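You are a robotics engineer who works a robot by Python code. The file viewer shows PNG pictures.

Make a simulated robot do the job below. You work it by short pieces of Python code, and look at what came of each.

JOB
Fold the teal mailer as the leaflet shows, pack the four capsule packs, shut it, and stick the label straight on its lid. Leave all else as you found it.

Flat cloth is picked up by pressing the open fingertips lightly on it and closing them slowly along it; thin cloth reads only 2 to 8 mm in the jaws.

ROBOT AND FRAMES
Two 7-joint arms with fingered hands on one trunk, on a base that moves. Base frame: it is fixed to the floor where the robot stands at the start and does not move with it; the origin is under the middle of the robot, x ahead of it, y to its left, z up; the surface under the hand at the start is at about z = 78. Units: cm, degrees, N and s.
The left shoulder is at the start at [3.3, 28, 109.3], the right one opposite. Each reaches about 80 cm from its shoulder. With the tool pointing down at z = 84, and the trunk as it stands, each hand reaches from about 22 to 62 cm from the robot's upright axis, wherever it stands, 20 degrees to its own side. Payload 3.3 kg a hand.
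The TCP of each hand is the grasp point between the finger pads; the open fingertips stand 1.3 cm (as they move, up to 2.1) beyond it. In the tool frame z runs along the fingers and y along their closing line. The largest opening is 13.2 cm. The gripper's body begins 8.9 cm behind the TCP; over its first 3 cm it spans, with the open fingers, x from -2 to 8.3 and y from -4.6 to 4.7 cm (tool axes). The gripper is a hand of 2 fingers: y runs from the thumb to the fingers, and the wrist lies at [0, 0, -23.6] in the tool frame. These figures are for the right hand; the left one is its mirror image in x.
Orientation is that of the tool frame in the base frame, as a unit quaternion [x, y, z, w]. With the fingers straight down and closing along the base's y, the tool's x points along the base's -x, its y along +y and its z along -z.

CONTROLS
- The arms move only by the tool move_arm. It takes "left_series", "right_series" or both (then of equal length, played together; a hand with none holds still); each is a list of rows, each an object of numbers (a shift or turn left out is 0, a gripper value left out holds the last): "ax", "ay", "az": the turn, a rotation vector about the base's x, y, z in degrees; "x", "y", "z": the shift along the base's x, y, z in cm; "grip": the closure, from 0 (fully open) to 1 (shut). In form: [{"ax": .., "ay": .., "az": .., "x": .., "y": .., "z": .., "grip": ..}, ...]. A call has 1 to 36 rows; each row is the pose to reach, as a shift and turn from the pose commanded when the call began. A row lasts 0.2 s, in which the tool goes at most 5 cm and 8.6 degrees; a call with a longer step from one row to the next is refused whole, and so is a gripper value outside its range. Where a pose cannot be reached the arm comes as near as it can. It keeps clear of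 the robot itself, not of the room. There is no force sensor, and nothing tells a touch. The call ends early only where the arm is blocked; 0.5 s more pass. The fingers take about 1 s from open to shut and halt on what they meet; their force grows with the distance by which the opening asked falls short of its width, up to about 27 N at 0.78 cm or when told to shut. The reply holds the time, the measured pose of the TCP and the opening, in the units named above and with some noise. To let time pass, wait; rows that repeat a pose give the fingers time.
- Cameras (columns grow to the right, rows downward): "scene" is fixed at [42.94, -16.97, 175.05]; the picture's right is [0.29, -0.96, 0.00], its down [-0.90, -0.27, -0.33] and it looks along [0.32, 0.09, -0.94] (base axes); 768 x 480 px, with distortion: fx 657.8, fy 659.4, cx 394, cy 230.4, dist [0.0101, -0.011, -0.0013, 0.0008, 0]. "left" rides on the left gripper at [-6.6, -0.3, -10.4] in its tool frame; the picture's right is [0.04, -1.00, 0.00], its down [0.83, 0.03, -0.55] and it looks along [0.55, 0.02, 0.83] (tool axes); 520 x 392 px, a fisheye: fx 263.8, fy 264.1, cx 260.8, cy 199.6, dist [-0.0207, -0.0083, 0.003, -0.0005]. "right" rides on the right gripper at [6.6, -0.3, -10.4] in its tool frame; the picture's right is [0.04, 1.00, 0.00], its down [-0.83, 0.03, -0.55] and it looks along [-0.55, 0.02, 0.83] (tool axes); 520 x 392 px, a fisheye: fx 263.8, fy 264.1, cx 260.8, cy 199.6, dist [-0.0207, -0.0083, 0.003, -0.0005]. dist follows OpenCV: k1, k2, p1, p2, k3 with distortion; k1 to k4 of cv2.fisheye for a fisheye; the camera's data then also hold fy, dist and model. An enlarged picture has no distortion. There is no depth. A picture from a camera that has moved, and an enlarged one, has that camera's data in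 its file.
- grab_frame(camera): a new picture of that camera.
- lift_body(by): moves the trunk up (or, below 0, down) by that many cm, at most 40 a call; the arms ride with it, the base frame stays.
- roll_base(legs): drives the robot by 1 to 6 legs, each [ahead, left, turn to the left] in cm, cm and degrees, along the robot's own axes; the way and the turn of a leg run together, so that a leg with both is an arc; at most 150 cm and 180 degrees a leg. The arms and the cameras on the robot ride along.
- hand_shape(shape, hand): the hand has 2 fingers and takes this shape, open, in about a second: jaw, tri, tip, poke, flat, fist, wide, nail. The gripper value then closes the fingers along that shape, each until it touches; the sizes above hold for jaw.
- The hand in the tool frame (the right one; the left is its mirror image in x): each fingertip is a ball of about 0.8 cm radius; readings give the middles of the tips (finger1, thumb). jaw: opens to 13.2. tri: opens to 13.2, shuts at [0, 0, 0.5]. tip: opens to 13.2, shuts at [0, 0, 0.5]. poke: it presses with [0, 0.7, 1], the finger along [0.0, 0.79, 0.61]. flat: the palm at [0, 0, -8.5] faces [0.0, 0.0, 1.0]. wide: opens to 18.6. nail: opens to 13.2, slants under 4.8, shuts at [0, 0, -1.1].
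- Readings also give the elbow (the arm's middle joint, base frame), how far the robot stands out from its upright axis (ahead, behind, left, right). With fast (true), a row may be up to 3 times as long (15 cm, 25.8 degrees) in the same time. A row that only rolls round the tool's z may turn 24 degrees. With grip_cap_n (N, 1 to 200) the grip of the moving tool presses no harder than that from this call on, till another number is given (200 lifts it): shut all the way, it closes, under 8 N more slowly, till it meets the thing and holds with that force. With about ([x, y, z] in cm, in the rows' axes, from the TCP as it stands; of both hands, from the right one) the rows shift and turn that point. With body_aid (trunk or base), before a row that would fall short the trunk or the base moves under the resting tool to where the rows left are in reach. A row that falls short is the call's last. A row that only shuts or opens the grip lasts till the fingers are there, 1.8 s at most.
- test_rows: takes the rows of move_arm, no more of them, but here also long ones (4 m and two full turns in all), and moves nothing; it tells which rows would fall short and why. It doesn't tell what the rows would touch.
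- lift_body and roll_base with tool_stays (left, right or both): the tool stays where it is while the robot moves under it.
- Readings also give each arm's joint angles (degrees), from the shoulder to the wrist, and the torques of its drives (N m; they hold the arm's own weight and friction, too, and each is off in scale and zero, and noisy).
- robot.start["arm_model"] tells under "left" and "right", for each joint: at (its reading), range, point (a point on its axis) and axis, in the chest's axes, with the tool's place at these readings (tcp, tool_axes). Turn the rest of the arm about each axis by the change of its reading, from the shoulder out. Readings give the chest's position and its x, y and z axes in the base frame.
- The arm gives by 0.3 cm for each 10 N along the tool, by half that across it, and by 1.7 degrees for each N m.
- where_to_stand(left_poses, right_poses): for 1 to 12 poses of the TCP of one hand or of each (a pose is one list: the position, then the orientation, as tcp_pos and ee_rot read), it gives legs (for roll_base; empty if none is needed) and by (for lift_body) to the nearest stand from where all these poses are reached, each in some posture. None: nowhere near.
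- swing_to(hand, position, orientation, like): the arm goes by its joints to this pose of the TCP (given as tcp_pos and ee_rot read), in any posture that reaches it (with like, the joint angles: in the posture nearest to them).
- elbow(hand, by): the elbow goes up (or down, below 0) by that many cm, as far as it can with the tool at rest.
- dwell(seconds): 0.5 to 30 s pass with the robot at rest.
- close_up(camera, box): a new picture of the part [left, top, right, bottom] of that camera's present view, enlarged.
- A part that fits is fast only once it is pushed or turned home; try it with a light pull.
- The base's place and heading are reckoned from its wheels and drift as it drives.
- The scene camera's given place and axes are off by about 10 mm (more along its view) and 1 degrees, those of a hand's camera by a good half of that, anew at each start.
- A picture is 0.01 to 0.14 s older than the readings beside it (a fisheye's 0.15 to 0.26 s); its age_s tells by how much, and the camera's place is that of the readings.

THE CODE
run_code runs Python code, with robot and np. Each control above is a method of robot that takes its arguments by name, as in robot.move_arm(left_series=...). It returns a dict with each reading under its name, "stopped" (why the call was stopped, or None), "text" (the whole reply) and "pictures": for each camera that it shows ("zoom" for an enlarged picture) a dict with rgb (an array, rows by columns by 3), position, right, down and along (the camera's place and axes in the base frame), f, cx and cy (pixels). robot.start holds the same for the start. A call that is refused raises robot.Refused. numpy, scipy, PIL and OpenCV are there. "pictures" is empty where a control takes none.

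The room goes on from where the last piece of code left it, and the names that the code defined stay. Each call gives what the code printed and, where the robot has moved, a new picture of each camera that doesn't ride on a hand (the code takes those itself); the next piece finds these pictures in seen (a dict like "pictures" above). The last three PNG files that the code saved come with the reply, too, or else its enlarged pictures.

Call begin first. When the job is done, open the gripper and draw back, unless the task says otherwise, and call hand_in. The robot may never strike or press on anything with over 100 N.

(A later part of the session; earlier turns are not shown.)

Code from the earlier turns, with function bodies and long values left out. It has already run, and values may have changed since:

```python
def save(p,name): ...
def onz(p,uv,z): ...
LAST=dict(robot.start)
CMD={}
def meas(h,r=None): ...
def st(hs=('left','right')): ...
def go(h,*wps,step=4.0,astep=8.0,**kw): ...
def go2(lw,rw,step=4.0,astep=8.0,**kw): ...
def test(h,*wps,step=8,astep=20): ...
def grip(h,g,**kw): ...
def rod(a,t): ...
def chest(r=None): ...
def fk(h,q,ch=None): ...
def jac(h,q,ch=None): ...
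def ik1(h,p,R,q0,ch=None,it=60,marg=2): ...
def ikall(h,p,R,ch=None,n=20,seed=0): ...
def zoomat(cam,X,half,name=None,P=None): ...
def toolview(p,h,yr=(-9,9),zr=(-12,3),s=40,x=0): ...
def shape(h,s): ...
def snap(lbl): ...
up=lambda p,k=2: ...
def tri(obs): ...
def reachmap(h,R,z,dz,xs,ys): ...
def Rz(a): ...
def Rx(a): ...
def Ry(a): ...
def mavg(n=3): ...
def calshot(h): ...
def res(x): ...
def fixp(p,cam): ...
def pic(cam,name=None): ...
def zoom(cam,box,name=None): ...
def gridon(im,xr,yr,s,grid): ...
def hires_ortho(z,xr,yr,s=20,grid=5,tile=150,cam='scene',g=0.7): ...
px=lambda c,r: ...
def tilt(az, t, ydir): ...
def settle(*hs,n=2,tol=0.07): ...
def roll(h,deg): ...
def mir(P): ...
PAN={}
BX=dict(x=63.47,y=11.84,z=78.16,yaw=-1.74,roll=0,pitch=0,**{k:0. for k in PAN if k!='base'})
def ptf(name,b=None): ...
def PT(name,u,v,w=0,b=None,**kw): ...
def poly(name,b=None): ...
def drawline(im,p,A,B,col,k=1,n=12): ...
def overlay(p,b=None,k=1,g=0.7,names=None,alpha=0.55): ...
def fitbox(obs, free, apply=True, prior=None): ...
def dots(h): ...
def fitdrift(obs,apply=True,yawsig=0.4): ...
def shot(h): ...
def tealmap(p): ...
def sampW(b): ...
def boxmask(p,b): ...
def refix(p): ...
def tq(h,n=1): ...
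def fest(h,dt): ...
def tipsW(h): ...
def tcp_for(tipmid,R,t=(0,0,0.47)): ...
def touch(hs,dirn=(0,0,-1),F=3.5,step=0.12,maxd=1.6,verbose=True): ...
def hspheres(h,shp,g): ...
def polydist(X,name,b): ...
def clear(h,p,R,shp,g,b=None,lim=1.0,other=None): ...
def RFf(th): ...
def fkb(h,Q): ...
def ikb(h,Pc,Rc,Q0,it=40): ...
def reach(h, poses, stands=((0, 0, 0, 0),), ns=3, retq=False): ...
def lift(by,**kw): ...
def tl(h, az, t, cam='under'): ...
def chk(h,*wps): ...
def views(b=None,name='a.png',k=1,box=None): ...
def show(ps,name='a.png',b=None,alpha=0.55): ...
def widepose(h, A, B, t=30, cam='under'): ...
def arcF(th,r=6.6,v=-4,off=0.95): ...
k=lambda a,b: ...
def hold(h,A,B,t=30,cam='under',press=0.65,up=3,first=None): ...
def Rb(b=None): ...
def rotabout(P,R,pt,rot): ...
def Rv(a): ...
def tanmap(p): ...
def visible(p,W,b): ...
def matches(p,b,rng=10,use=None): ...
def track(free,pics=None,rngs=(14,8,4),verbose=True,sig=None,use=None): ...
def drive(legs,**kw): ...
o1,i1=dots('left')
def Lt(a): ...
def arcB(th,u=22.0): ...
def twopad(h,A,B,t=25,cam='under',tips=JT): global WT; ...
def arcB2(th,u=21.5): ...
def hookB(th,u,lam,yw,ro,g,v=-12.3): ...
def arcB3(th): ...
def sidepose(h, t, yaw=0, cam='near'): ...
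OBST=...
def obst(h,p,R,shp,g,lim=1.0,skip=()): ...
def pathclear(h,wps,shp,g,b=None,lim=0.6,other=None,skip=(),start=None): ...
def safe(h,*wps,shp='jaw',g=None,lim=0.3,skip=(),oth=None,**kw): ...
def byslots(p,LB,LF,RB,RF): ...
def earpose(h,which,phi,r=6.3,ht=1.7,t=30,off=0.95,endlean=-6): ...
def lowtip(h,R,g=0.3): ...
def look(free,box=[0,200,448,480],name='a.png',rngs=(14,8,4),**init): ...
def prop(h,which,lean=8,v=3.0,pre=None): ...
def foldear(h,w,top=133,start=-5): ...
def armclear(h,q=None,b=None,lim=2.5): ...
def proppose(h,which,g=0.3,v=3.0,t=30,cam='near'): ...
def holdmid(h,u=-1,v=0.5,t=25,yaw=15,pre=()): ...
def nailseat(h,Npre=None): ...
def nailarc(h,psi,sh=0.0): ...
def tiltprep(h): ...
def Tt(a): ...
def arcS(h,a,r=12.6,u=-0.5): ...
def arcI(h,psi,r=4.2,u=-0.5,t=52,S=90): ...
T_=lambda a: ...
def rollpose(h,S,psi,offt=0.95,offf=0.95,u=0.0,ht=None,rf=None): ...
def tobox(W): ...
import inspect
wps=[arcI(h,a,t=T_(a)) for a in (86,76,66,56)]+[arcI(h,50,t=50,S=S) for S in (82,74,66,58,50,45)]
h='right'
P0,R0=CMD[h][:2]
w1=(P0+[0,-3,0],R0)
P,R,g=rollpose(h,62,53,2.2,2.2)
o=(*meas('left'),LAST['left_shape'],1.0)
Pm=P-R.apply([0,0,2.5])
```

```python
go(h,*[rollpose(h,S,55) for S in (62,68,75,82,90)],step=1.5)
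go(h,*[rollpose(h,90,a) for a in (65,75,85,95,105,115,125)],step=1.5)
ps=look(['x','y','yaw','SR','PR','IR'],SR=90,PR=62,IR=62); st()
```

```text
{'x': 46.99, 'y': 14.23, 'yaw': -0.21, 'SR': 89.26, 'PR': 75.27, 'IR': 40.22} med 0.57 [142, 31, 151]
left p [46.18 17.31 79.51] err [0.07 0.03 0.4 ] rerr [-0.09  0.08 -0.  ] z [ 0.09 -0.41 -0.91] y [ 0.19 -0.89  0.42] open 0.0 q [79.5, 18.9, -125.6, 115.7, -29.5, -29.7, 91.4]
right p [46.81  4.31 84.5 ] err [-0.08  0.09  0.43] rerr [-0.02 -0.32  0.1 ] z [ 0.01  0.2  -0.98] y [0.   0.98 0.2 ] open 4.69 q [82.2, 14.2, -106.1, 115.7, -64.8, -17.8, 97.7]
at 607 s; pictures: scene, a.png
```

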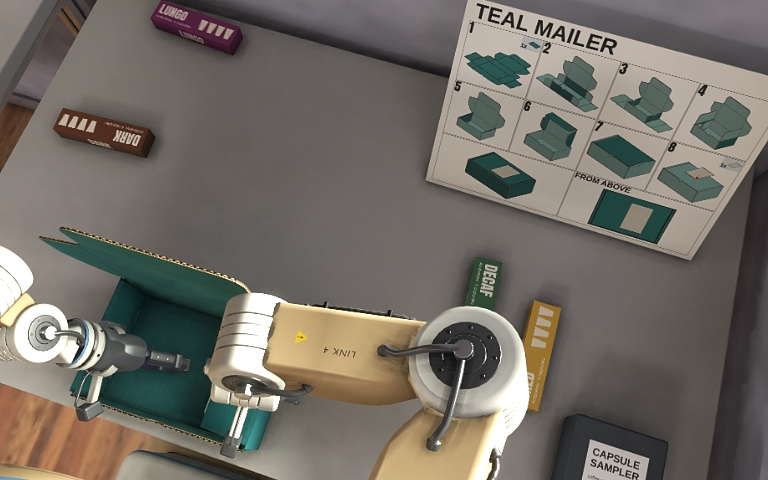

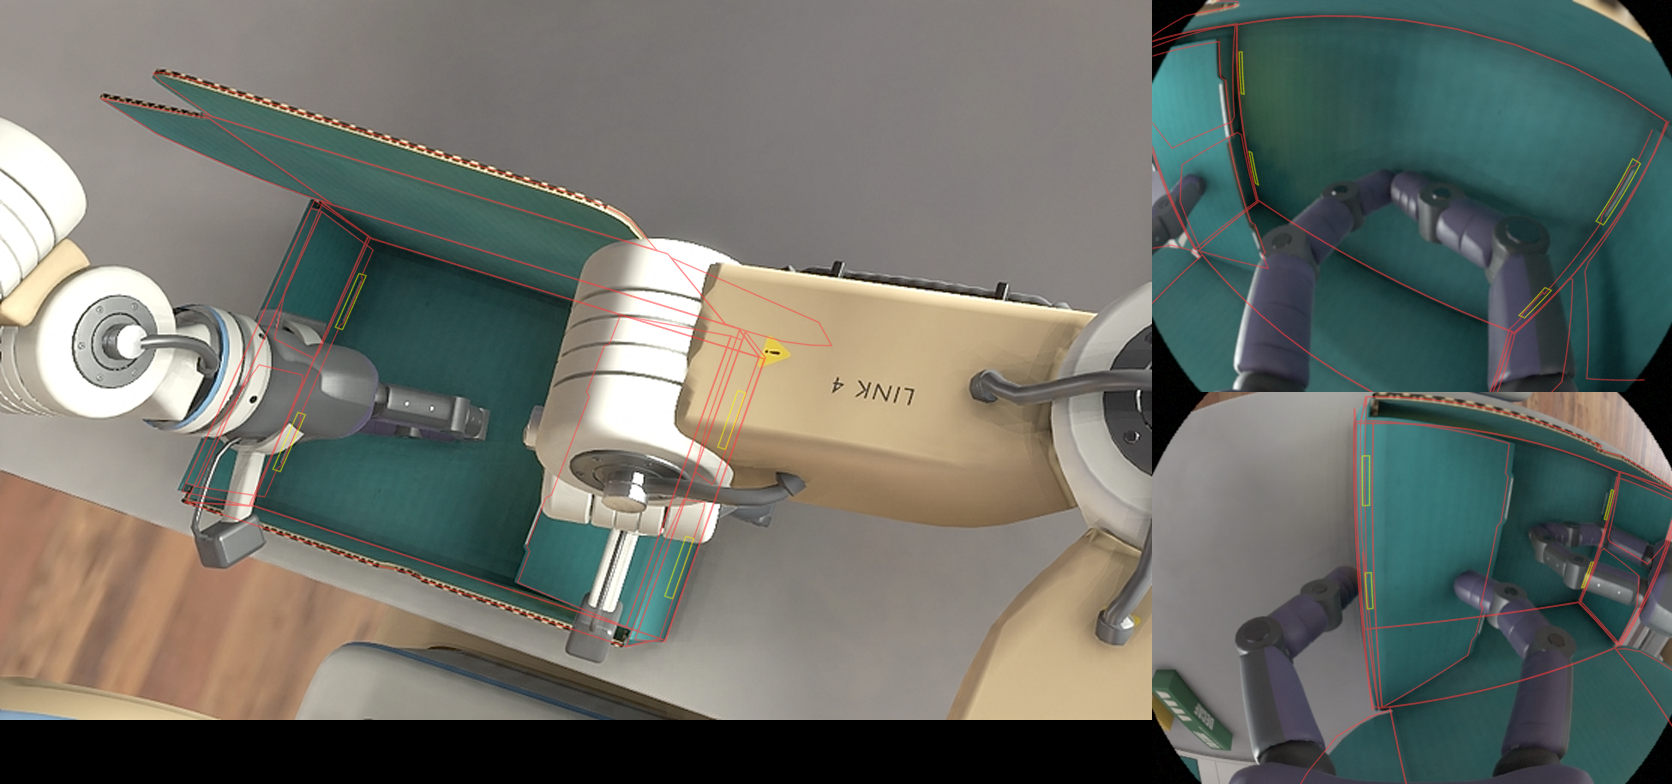

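```python
def up_(w,dz): return (w[0]+np.array([0,0,dz]),w[1],w[2])
for a,dz in ((135,0.2),(145,0.4),(155,0.6),(165,0.7),(176,0.7)):
    go(h,up_(rollpose(h,90,a),dz),step=1.0); print(a,(meas(h)[0]-CMD[h][0]).round(2),LAST['right_opening'],round(13.2*(1-CMD[h][2]),2))
ps=look(['x','y','yaw','SR','PR','IR'],SR=90,PR=85,IR=75); st()
```

```text
Traceback (most recent call last):
  File "code108", line 3, in <module>
    go(h,up_(rollpose(h,90,a),dz),step=1.0); print(a,(meas(h)[0]-CMD[h][0]).round(2),LAST['right_opening'],round(13.2*(1-CMD[h][2]),2))
                                                                                                                         ~~~~~~^^^
IndexError: tuple index out of range
at 608 s; pictures: scene
```

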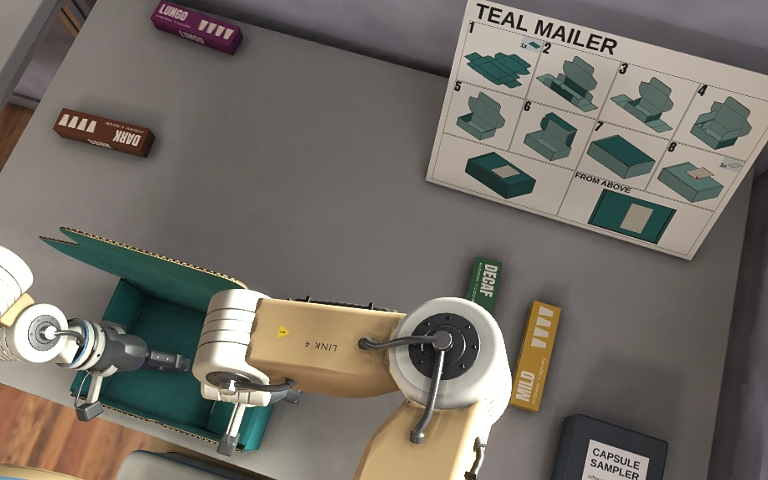

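```python
for a,dz in ((145,0.4),(155,0.6),(165,0.7),(176,0.7)):
    w=up_(rollpose(h,90,a),dz); go(h,w,step=1.0); print(a,(meas(h)[0]-CMD[h][0]).round(2),LAST['right_opening'],round(13.2*(1-w[2]),2))
ps=look(['x','y','yaw','SR','PR','IR'],SR=90,PR=85,IR=75); st()
```

```text
145 [-0.17  0.26  0.28] 3.54 3.53
155 [-0.07  0.24  0.21] 3.04 2.86
165 [-0.01  0.14  0.35] 2.26 2.12
176 [-0.02  0.5   0.59] 2.17 1.26
{'x': 46.96, 'y': 14.4, 'yaw': -0.42, 'SR': 89.31, 'PR': 73.86, 'IR': 75.0} med 0.46 [145, 21, 58]
left p [46.28 17.27 79.39] err [ 0.17 -0.01  0.28] rerr [-0.23  0.07  0.01] z [ 0.09 -0.42 -0.9 ] y [ 0.19 -0.88  0.43] open 0.0 q [78.9, 18.8, -125.8, 115.1, -29.0, -29.7, 90.8]
right p [46.93  2.9  83.24] err [-0.02  0.5   0.59] rerr [ 0.61 -0.23 -0.01] z [ 0.   -0.03 -1.  ] y [ 0.    1.   -0.03] open 2.17 q [85.1, 1.0, -111.9, 106.5, -72.1, -11.4, 105.1]
at 611 s; pictures: scene, a.png
```

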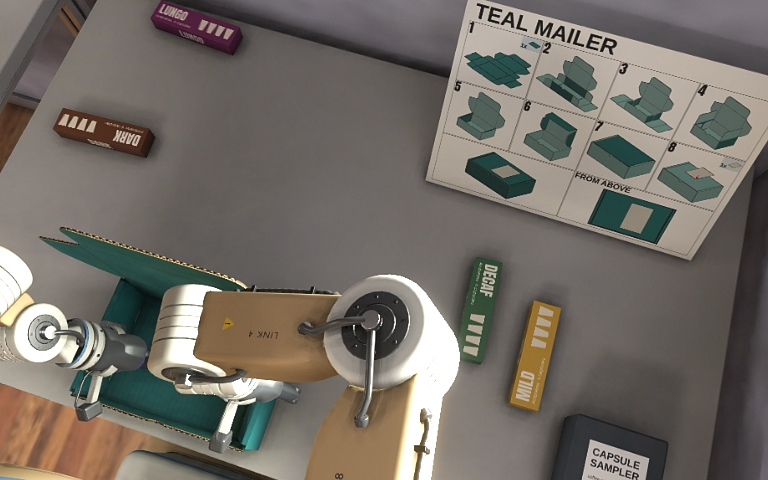

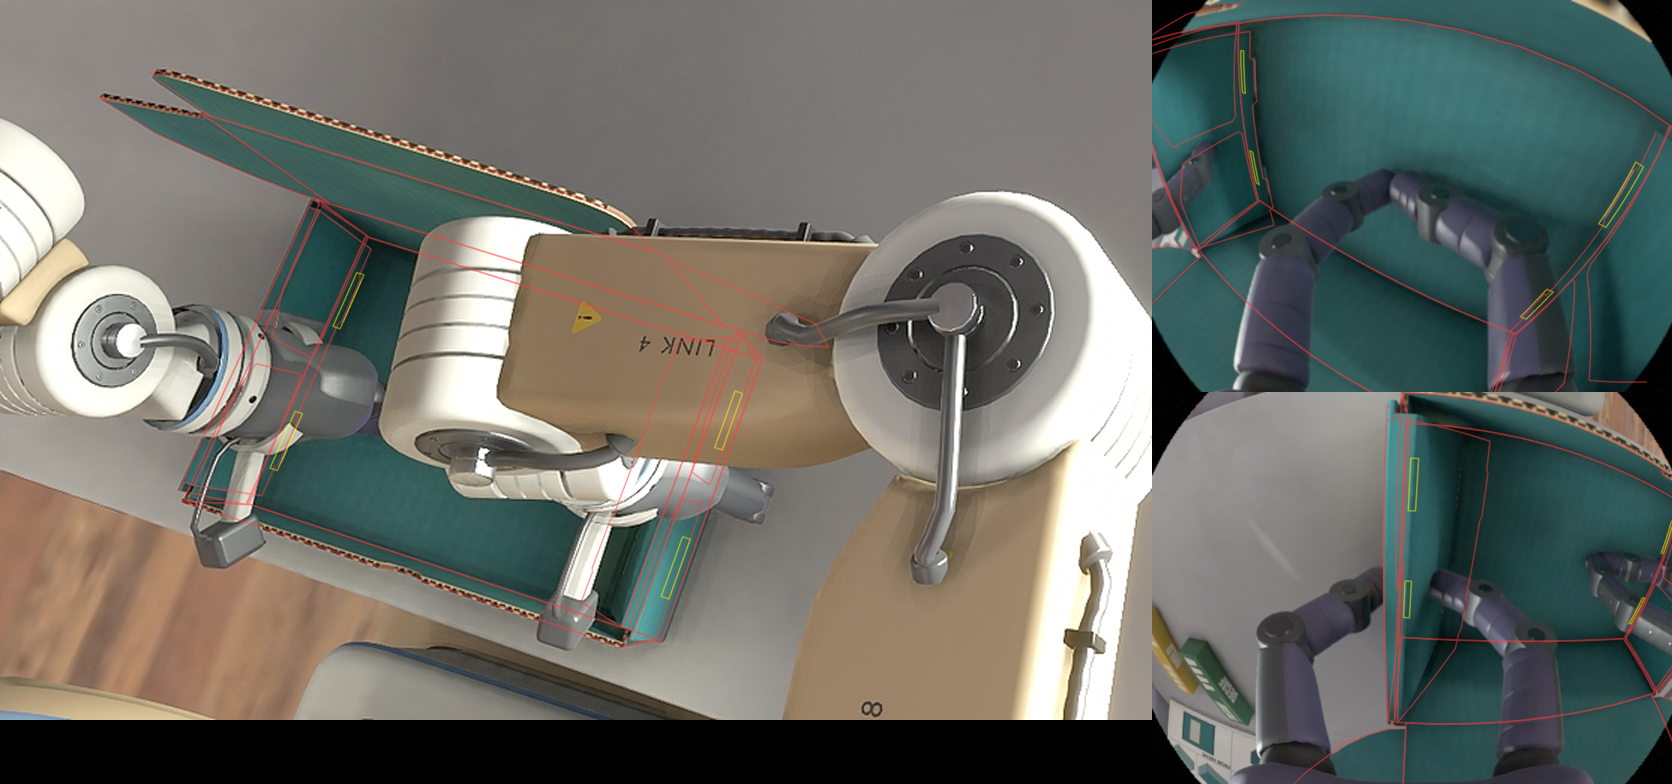

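```python
Pm,Rm=meas(h)
go(h,(Pm+[0,-0.1,0.05],CMD[h][1],1.0),step=1)
print(LAST['right_opening'],tipsW(h).round(2))
P1,R1=CMD[h][:2]; tp=tipsW(h); th=tp[np.argmin(tp[:,1])]
for a in (5,10,15,20):
    Pn,Rn=rotabout(P1,R1,th,Rb()*Rx(a)*Rb().inv()); go(h,(Pn,Rn,1.0),step=1,astep=3); print(a,LAST['right_opening'],(meas(h)[0]-CMD[h][0]).round(2))
    if LAST['right_opening']<1.38: break
ps=views(BX,box=[0,200,448,480]); st()
```

```text
2.05 [[46.78  4.31 83.07]
 [46.79  1.28 83.11]]
5 1.88 [-0.07  0.2   0.1 ]
10 1.8 [-0.08  0.    0.1 ]
15 1.81 [-0.08  0.05  0.12]
20 1.74 [-0.05 -0.03 -0.02]
left p [46.24 17.35 79.54] err [0.13 0.07 0.43] rerr [-0.09  0.08 -0.  ] z [ 0.09 -0.41 -0.91] y [ 0.19 -0.89  0.42] open 0.0 q [79.2, 19.0, -125.8, 115.5, -29.2, -29.7, 91.0]
right p [46.88  2.62 83.78] err [-0.05 -0.03 -0.02] rerr [-0.43 -0.02  0.09] z [ 0.    0.3  -0.95] y [0.   0.95 0.3 ] open 1.74 q [83.0, 22.5, -112.3, 119.1, -52.6, -19.4, 89.2]
at 618 s; pictures: scene, a.png
```

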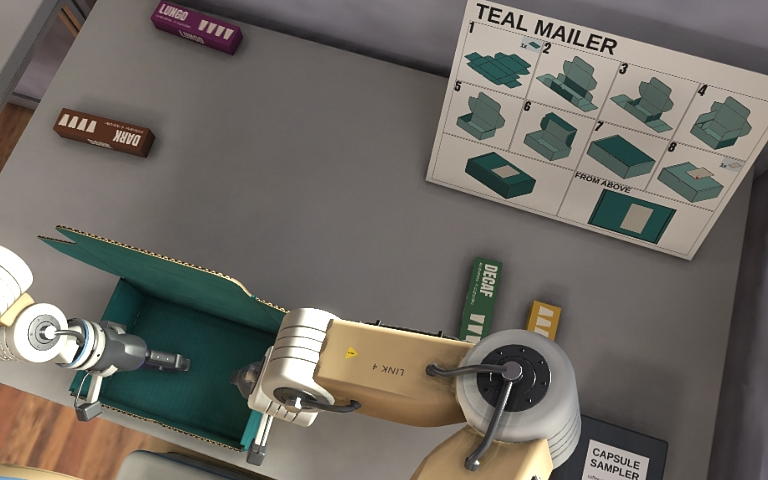

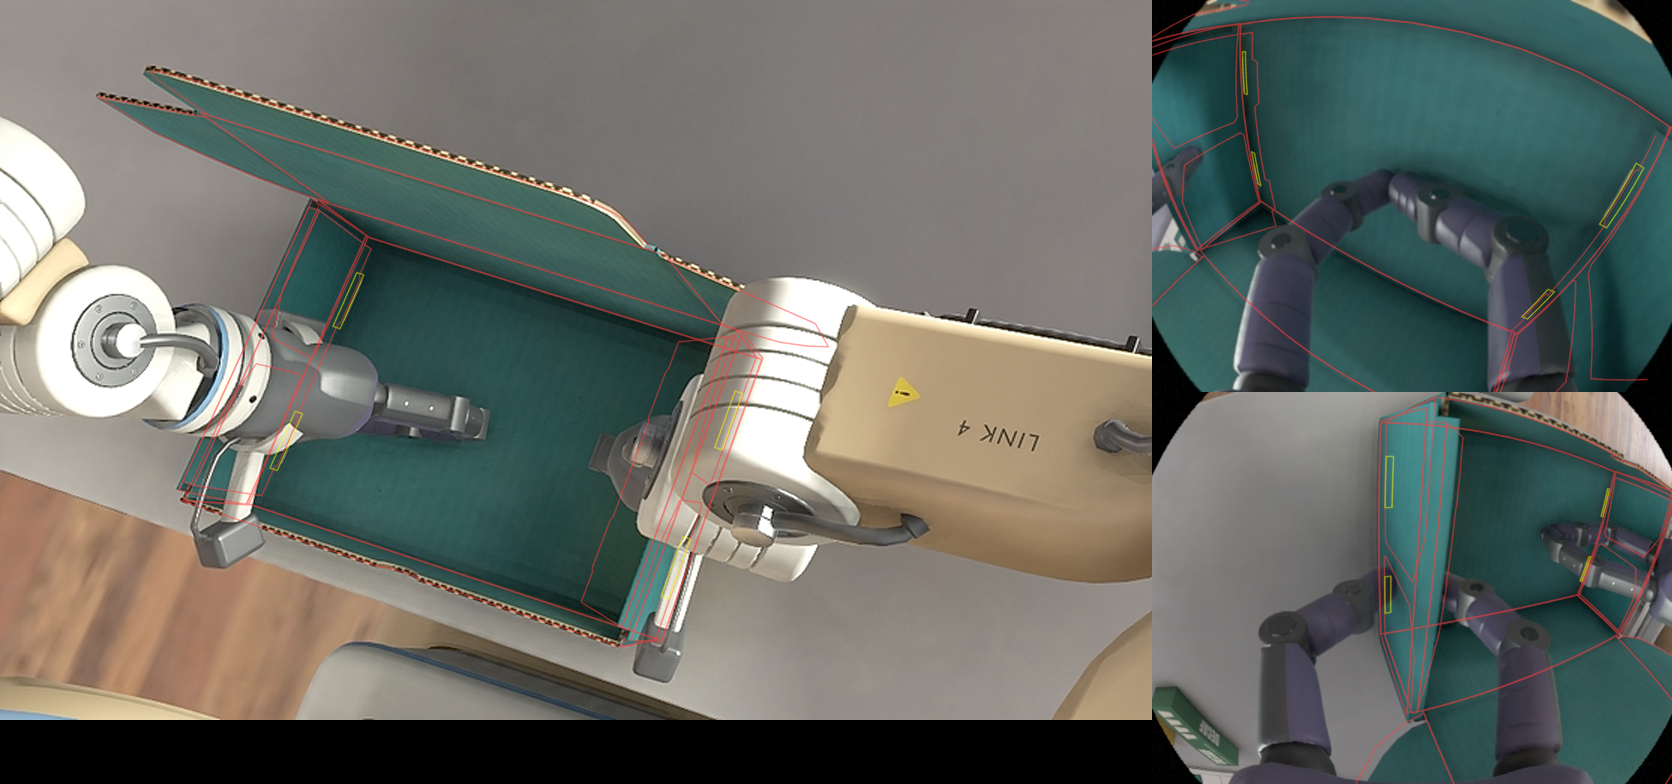

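```python
BX.update(SR=90,PR=88,IR=85)
p1=zoom('left',[0,0,200,260],'z1.png'); p2=zoom('right',[200,0,400,200],'z2.png')
show([p1,p2],'a.png',BX) if False else None
from PIL import Image
def brighten(p,name,gain=2.2):
    a=np.clip(p['rgb'].astype(float)*gain,0,255).astype(np.uint8); Image.fromarray(a).save(name)
brighten(p1,'z1.png'); print(p1['rgb'].shape, tipsW(h).round(2))
```

```text
(520, 520, 3) [[46.85  3.87 83.72]
 [46.88  1.32 83.15]]
at 619 s; pictures: z2.png, z1.png
```

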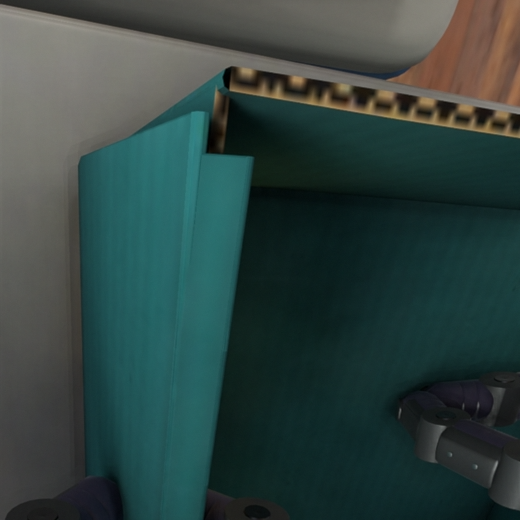

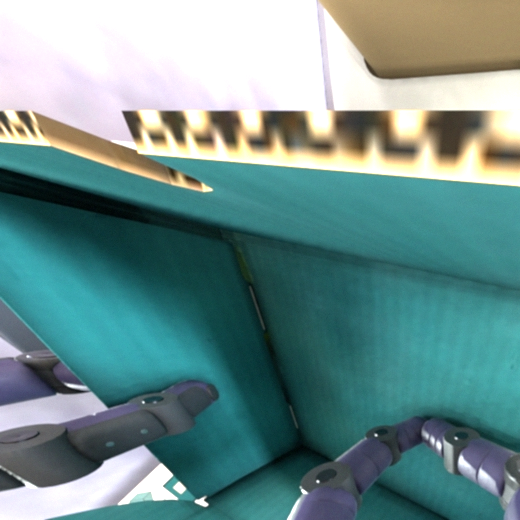

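```python
X=PT('base',-4.18,-11.69,0.14); X2=PT('base',4.18,-11.69,0.14)
p1=zoomat('left',X,45,'z1.png'); p2=zoomat('left',X2,35,'z2.png')
def bright(p,gain=2.5): 
    q=dict(p); q['rgb']=np.clip(p['rgb'].astype(float)*gain,0,255).astype(np.uint8); return q
ims=[bright(p1)['rgb'],bright(p2)['rgb']]
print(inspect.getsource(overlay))
o1=overlay(bright(p1),BX) if True else None
print(type(o1))
Image.fromarray(np.hstack(ims)).save('z3.png')
```

```text
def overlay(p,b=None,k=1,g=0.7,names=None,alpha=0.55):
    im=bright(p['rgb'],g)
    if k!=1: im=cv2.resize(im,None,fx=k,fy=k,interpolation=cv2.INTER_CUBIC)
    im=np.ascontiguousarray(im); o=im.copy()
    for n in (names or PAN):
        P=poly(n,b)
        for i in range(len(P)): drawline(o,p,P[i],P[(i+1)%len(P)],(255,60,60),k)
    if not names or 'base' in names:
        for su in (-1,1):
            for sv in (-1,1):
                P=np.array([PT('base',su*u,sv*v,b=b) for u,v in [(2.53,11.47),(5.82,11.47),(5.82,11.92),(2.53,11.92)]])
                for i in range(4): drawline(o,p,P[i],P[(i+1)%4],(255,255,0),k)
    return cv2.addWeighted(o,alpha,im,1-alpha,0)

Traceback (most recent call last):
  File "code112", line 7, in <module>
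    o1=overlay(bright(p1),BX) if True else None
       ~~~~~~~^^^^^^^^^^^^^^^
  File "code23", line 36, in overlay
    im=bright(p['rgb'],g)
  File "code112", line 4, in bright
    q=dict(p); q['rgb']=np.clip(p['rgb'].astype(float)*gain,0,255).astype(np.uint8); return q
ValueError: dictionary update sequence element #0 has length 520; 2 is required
at 619 s; pictures: z1.png, z2.png
```

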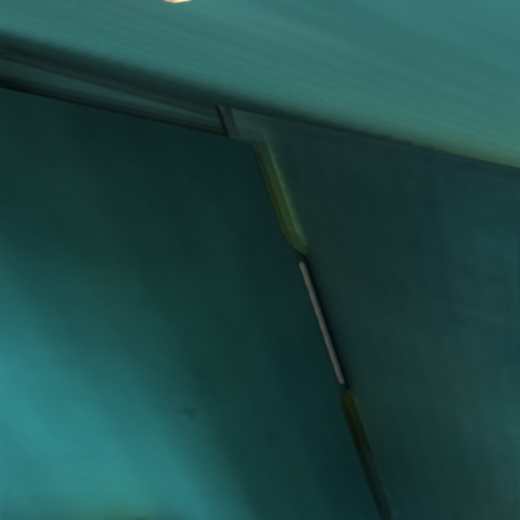

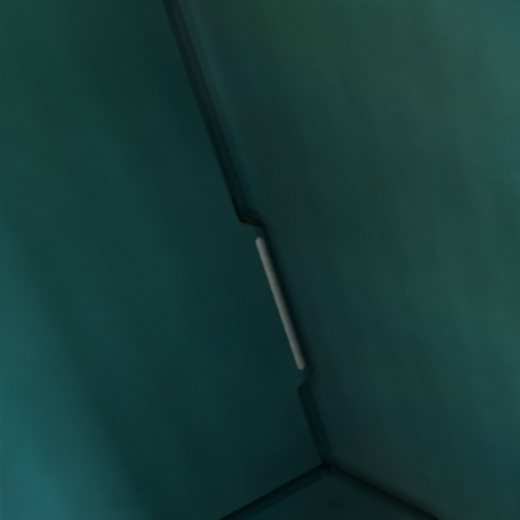

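```python
def bright(rgb,g=0.7): return (255*(np.asarray(rgb)/255.)**g).astype(np.uint8)
o1=overlay(p1,BX,names=['base']); o2=overlay(p2,BX,names=['base'])
Image.fromarray(np.hstack([o1,o2])).save('z3.png')
for p,uvs in ((p1,[(306,258),(349,385)]),(p2,[(265,235),(310,372)])):
    for uv in uvs: print(tobox(onz(p,uv,78.28)).round(2))
```

```text
[[ -5.5  -12.22   0.14]]
[[ -2.76 -12.17   0.14]]
[[  3.54 -12.26   0.14]]
[[  6.3  -12.27   0.14]]
at 619 s; pictures: z3.png
```

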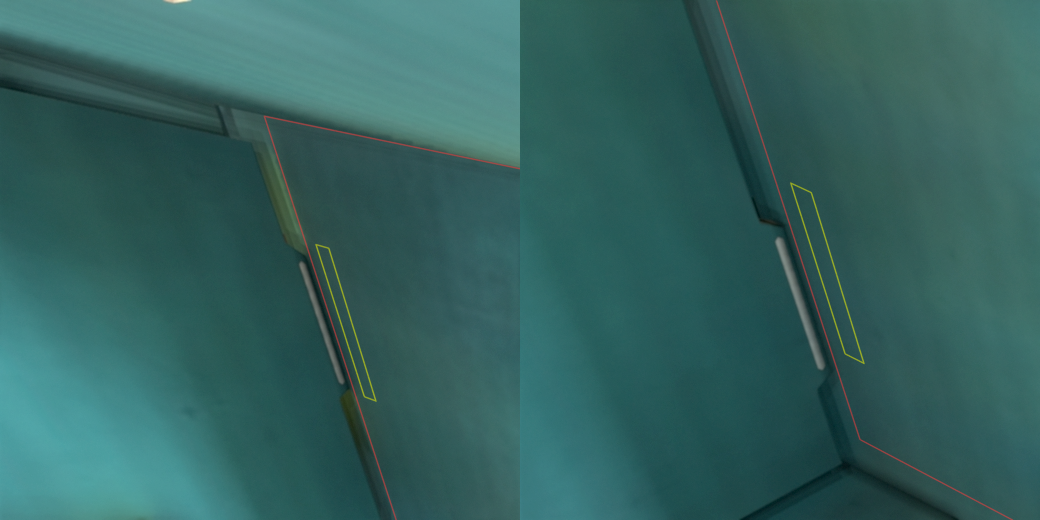

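```python
for a in (15,10,5,2):
    Pn,Rn=rotabout(P1,R1,th,Rb()*Rx(a)*Rb().inv()); go(h,(Pn,Rn,1.0),step=1,astep=3); print(a,LAST['right_opening'],(meas(h)[0]-CMD[h][0]).round(2),tipsW(h).round(2).tolist())
p1=zoomat('left',X,45,'z1.png'); p2=zoomat('left',X2,35,'z2.png')
o1=overlay(p1,BX,names=['base']); o2=overlay(p2,BX,names=['base'])
p3=pic('right')
Image.fromarray(np.hstack([o1,o2,np.pad(bright(p3['rgb']),((0,128),(0,0),(0,0)))])).save('z3.png')
```

```text
15 1.66 [-0.15  0.14  0.15] [[46.84, 3.56, 83.77], [46.78, 1.49, 83.3]]
10 1.42 [-0.11 -0.08  0.19] [[46.88, 3.38, 83.61], [46.79, 1.41, 83.29]]
5 1.37 [-0.12  0.08  0.08] [[46.81, 3.5, 83.37], [46.8, 1.45, 83.05]]
2 1.31 [0.01 0.13 0.18] [[46.94, 3.46, 83.4], [47.01, 1.5, 83.2]]
at 622 s; pictures: scene, z1.png, z2.png, z3.png
```

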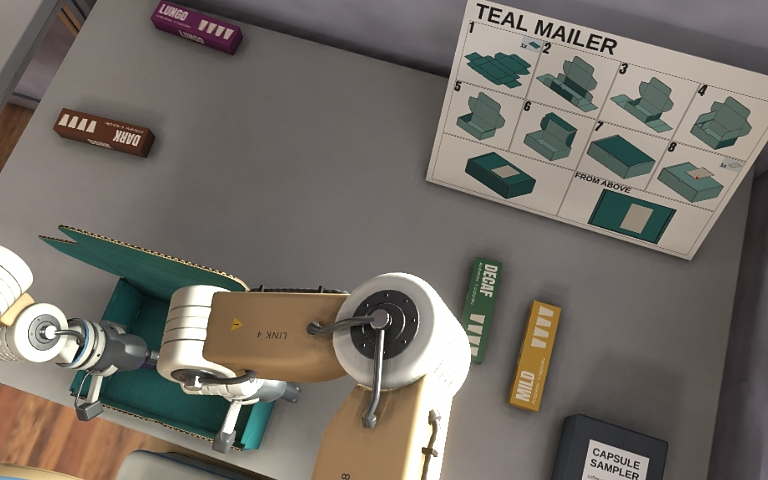

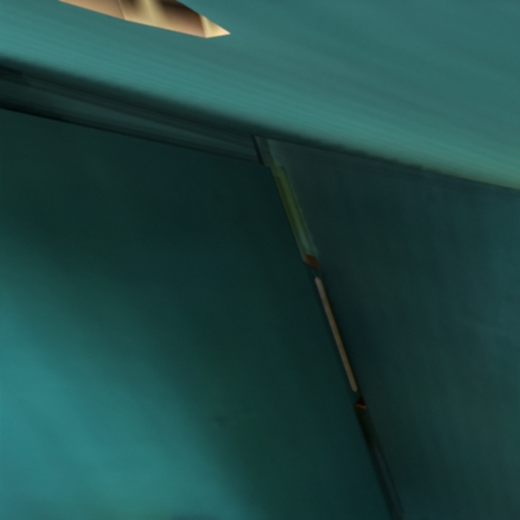

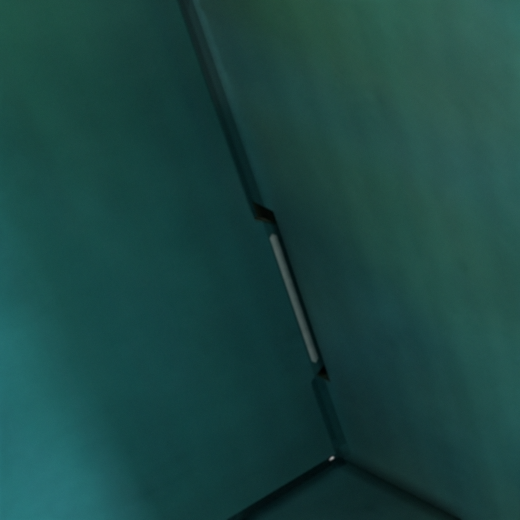

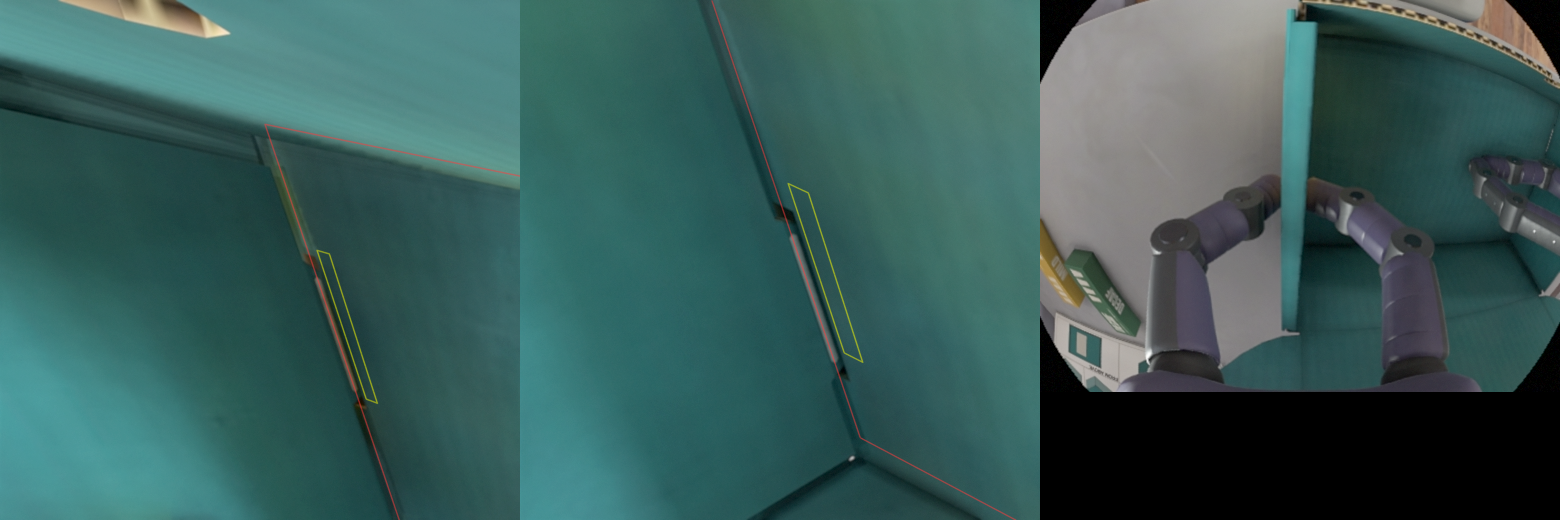

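```python
for a in (-2,-5):
    Pn,Rn=rotabout(P1,R1,th,Rb()*Rx(a)*Rb().inv()); go(h,(Pn,Rn,1.0),step=1,astep=3); print(a,LAST['right_opening'],(meas(h)[0]-CMD[h][0]).round(2),tipsW(h).round(2).tolist())
pa=zoomat('left',X,45); pb=zoomat('left',X2,35)
grip(h,0.72); print(LAST['right_opening'],tipsW(h).round(2).tolist())
p1=zoomat('left',X,45); p2=zoomat('left',X2,35)
p3=pic('right')
Image.fromarray(np.vstack([np.hstack([bright(pa['rgb']),bright(pb['rgb']),np.zeros((520,520,3),np.uint8)]),np.hstack([bright(p1['rgb']),bright(p2['rgb']),np.pad(bright(p3['rgb']),((0,128),(0,0),(0,0)))])])).save('z3.png')
```

```text
-2 1.32 [-0.01  0.09  0.15] [[46.92, 3.43, 83.23], [46.99, 1.46, 83.17]]
-5 1.33 [0.11 0.09 0.15] [[47.08, 3.44, 83.17], [47.11, 1.45, 83.16]]
3.73 [[47.06, 5.33, 82.48], [46.88, 0.12, 83.23]]
at 626 s; pictures: scene, z3.png
```

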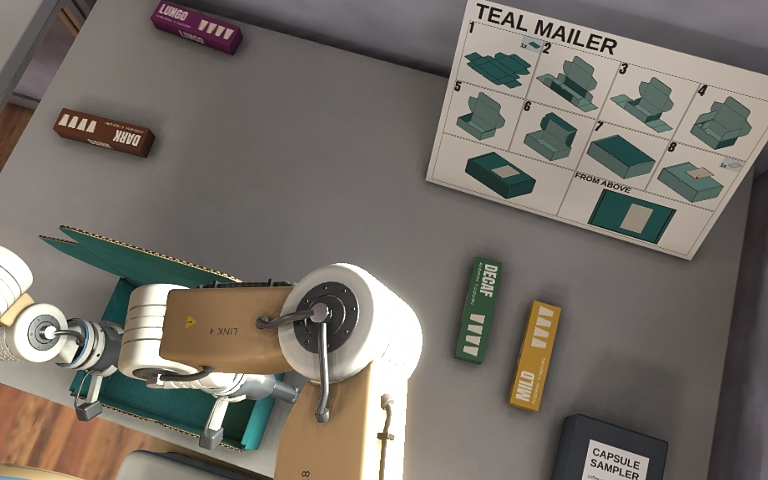

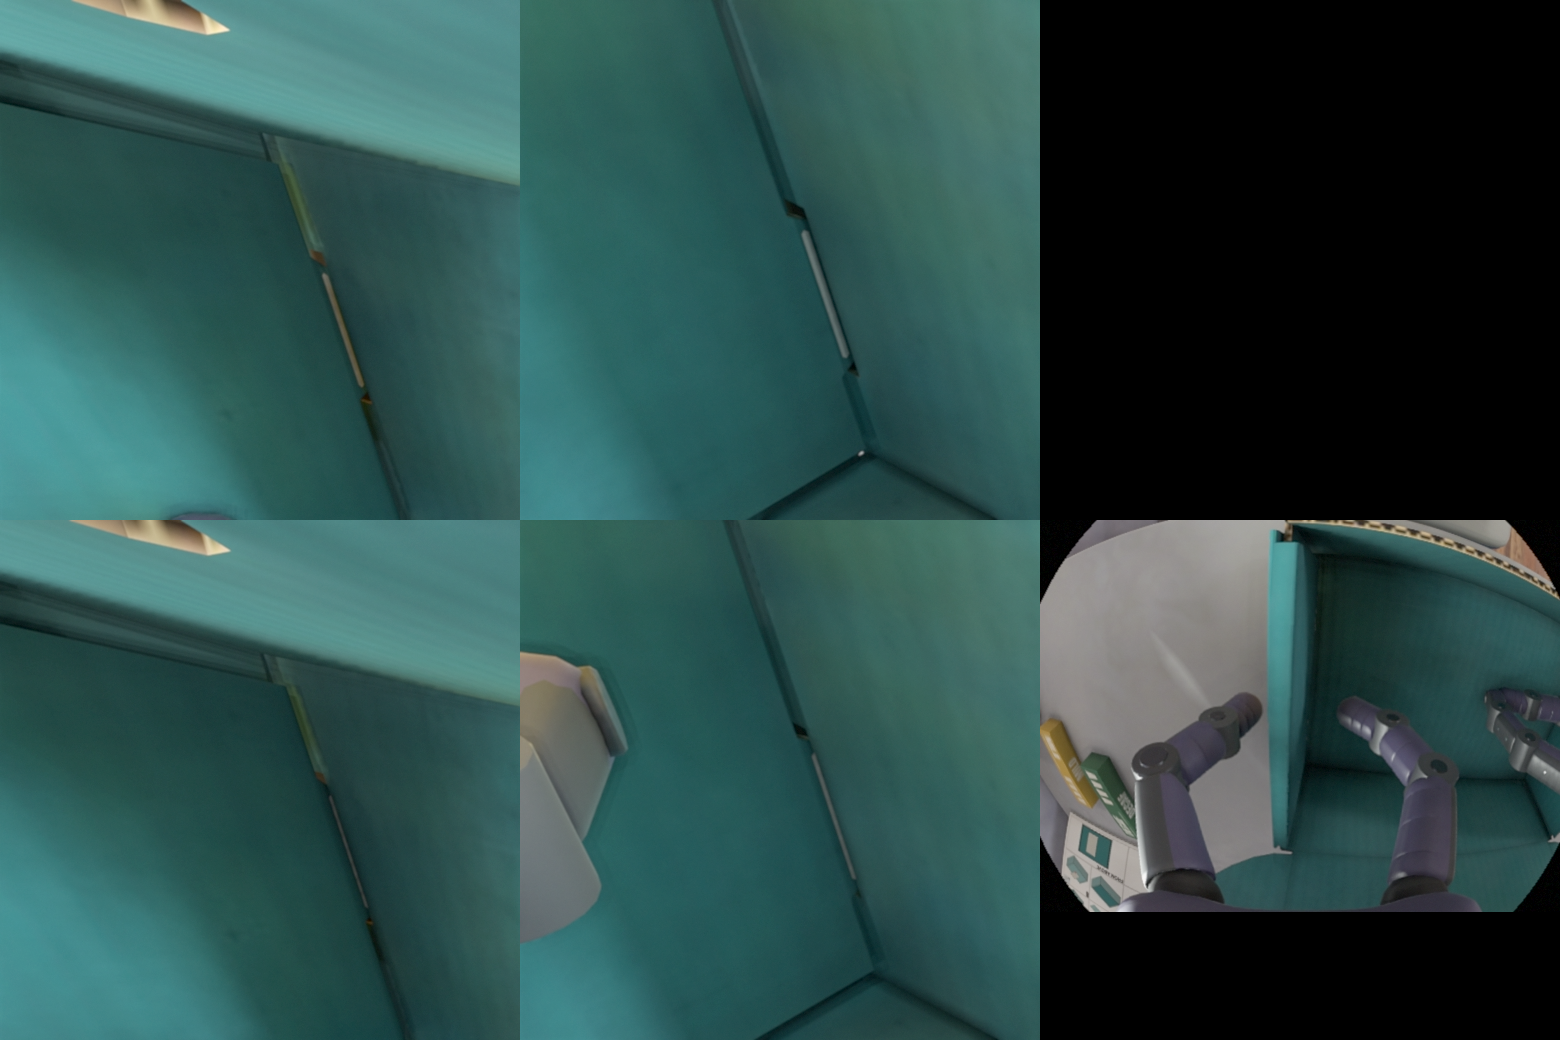

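```python
BX.update(SR=90,PR=90,IR=89)
P,R=CMD['right'][:2]
go('right',(P+[0,0.0,2],Rb()*Rx(4)*Rb().inv()*R),(P+[0,0,8],Rb()*Rx(15)*Rb().inv()*R),(P+[0,-10,12],sidepose('right',35)),step=2.5)
P,R=CMD['left'][:2]
go('left',(P+[0,0,2],R),step=1)
safe('left',(P+[0,1,10],R),(P+[0,14,14],sidepose('left',35)),step=3,lim=0.1)
ps=look(['x','y','yaw','F','B','L','T','WL','WR','SL','SR'],box=[0,200,448,480]); st()
p=zoom('scene',[490,60,768,240],'leaf.png')
```

```text
{'x': 46.92, 'y': 14.38, 'yaw': -0.12, 'F': 86.76, 'B': 88.14, 'L': 1.35, 'T': 0.31, 'WL': 0.77, 'WR': 4.2, 'SL': 88.99, 'SR': 85.94} med 0.31 [227, 235, 298]
left p [46.34 31.4  93.17] err [0.23 0.12 0.06] rerr [-0.02  0.07  0.27] z [-0.   -0.57 -0.82] y [-0.   -0.82  0.57] open 0.0 q [96.4, 65.3, -120.0, 132.1, -38.5, 2.4, 60.1]
right p [46.77 -7.24 95.15] err [-0.16 -0.05 -0.01] rerr [-0.31  0.06 -0.16] z [ 0.    0.57 -0.82] y [0.01 0.82 0.57] open 3.73 q [88.0, 65.8, -102.5, 133.9, -47.9, 3.0, 65.4]
at 631 s; pictures: scene, a.png, leaf.png
```

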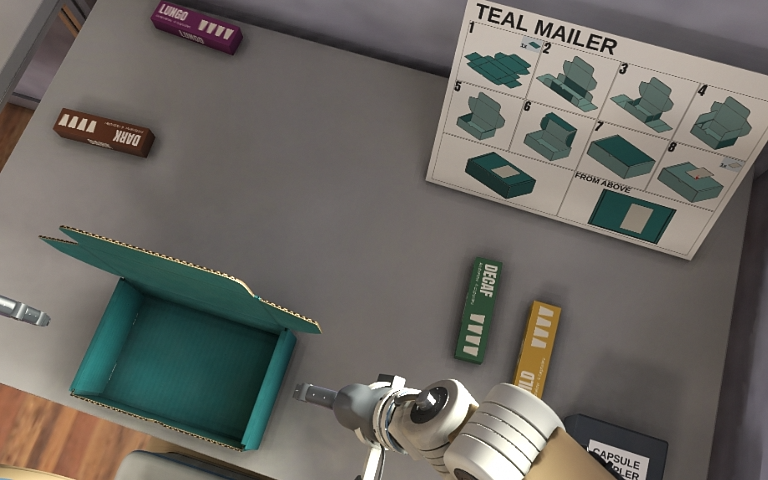

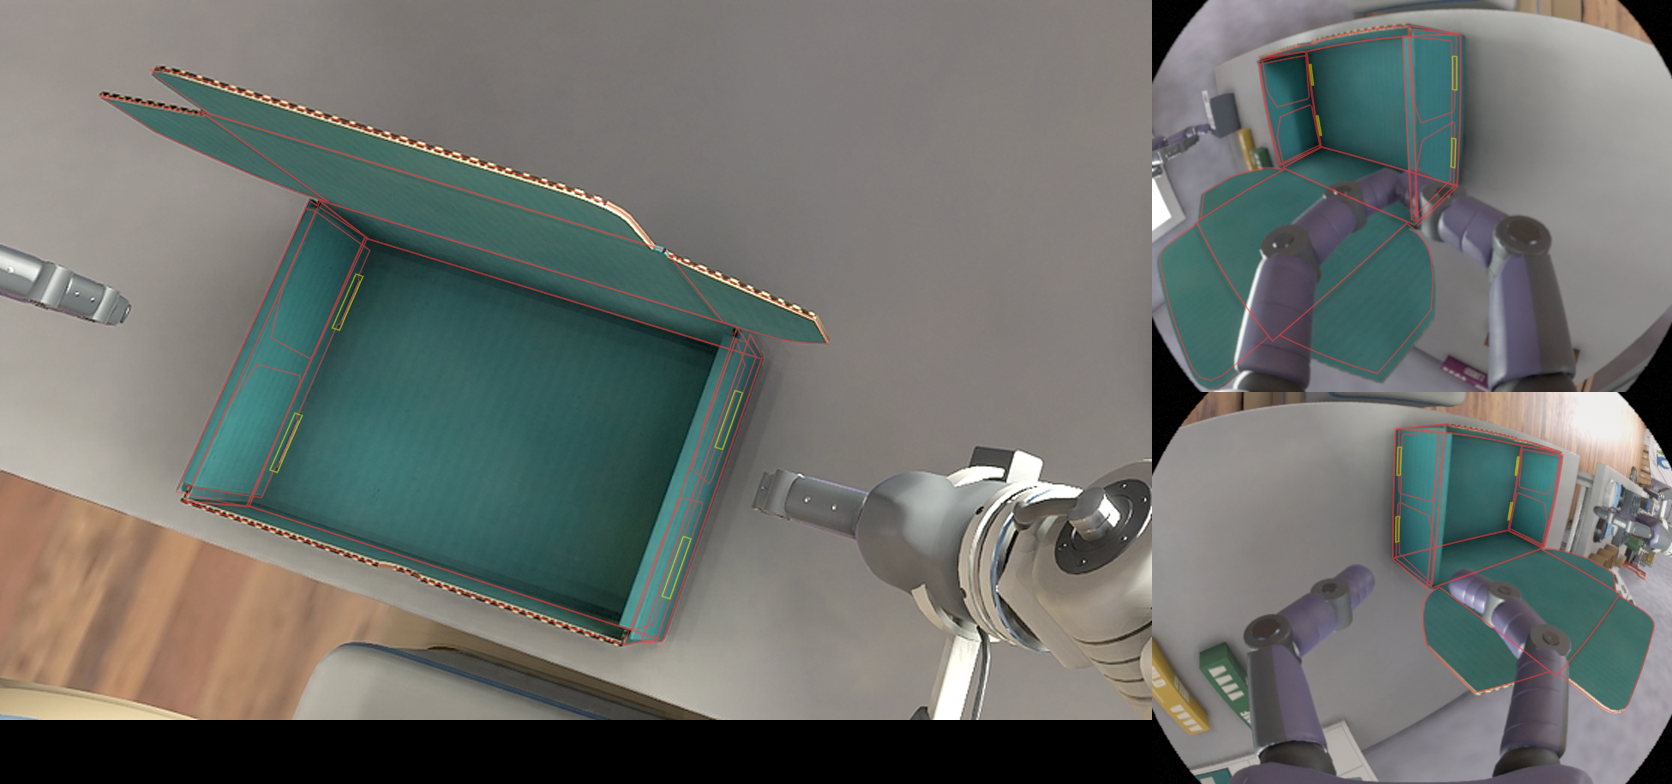

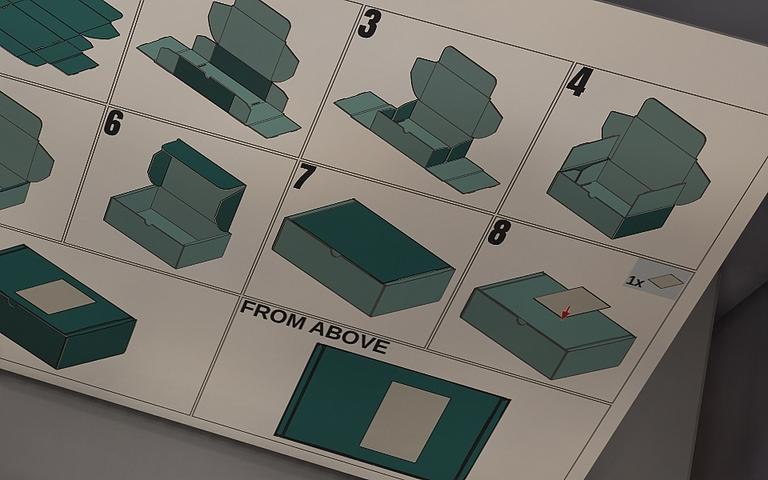

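```python
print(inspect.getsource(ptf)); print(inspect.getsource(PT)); print({k:PAN[k] for k in ('L','T','WR')}); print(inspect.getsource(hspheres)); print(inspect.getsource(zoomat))
ims=[]
for cam,Xs,half in (('right',[PT('base',-4.18,11.69,0.14),PT('base',4.18,11.69,0.14)],22),('left',[PT('base',-4.18,-11.69,0.14),PT('base',4.18,-11.69,0.14)],22)):
    for Xq in Xs: ims.append(bright(zoomat(cam,Xq,half)['rgb'],0.55))
Image.fromarray(np.hstack(ims)).save('z1.png')
a=hires_ortho(86.0,(36,58),(-1,30),s=50,grid=1,tile=100); print(type(a))
save(a,'z2.png') if not isinstance(a,Image.Image) else a.save('z2.png')
```

```text
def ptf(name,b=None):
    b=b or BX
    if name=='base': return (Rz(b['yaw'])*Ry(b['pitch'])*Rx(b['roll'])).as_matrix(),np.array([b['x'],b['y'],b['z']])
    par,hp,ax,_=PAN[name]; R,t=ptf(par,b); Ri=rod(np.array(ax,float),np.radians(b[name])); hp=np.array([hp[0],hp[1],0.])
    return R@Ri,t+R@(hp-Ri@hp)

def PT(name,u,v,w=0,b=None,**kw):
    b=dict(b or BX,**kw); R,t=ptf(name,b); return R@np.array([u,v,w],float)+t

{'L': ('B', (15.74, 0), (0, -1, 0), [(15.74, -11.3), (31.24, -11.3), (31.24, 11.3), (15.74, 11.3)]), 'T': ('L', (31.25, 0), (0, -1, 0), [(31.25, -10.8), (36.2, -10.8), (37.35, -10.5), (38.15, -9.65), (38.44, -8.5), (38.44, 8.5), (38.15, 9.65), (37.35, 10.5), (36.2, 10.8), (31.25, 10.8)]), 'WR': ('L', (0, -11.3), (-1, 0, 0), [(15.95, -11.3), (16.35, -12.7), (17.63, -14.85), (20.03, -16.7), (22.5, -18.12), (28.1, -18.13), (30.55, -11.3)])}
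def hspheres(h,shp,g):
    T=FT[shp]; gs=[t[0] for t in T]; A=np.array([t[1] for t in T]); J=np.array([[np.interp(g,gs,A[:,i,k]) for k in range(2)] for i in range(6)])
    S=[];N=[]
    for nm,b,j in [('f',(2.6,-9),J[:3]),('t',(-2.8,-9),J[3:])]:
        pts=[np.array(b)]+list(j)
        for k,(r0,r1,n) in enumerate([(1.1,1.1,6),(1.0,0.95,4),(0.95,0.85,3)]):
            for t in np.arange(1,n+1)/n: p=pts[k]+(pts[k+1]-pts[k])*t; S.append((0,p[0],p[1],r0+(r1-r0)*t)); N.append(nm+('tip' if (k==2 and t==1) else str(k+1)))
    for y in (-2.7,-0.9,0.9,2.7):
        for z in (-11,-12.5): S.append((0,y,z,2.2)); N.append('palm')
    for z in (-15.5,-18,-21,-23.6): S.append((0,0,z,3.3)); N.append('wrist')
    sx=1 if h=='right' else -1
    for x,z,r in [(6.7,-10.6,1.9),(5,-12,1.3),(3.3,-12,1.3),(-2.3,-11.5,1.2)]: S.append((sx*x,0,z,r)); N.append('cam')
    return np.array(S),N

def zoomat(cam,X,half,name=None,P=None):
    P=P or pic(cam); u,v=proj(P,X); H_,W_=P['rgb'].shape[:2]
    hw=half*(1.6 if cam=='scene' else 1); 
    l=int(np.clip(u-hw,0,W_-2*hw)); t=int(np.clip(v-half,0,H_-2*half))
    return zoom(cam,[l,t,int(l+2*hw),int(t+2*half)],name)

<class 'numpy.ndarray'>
at 631 s; pictures: z2.png
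```

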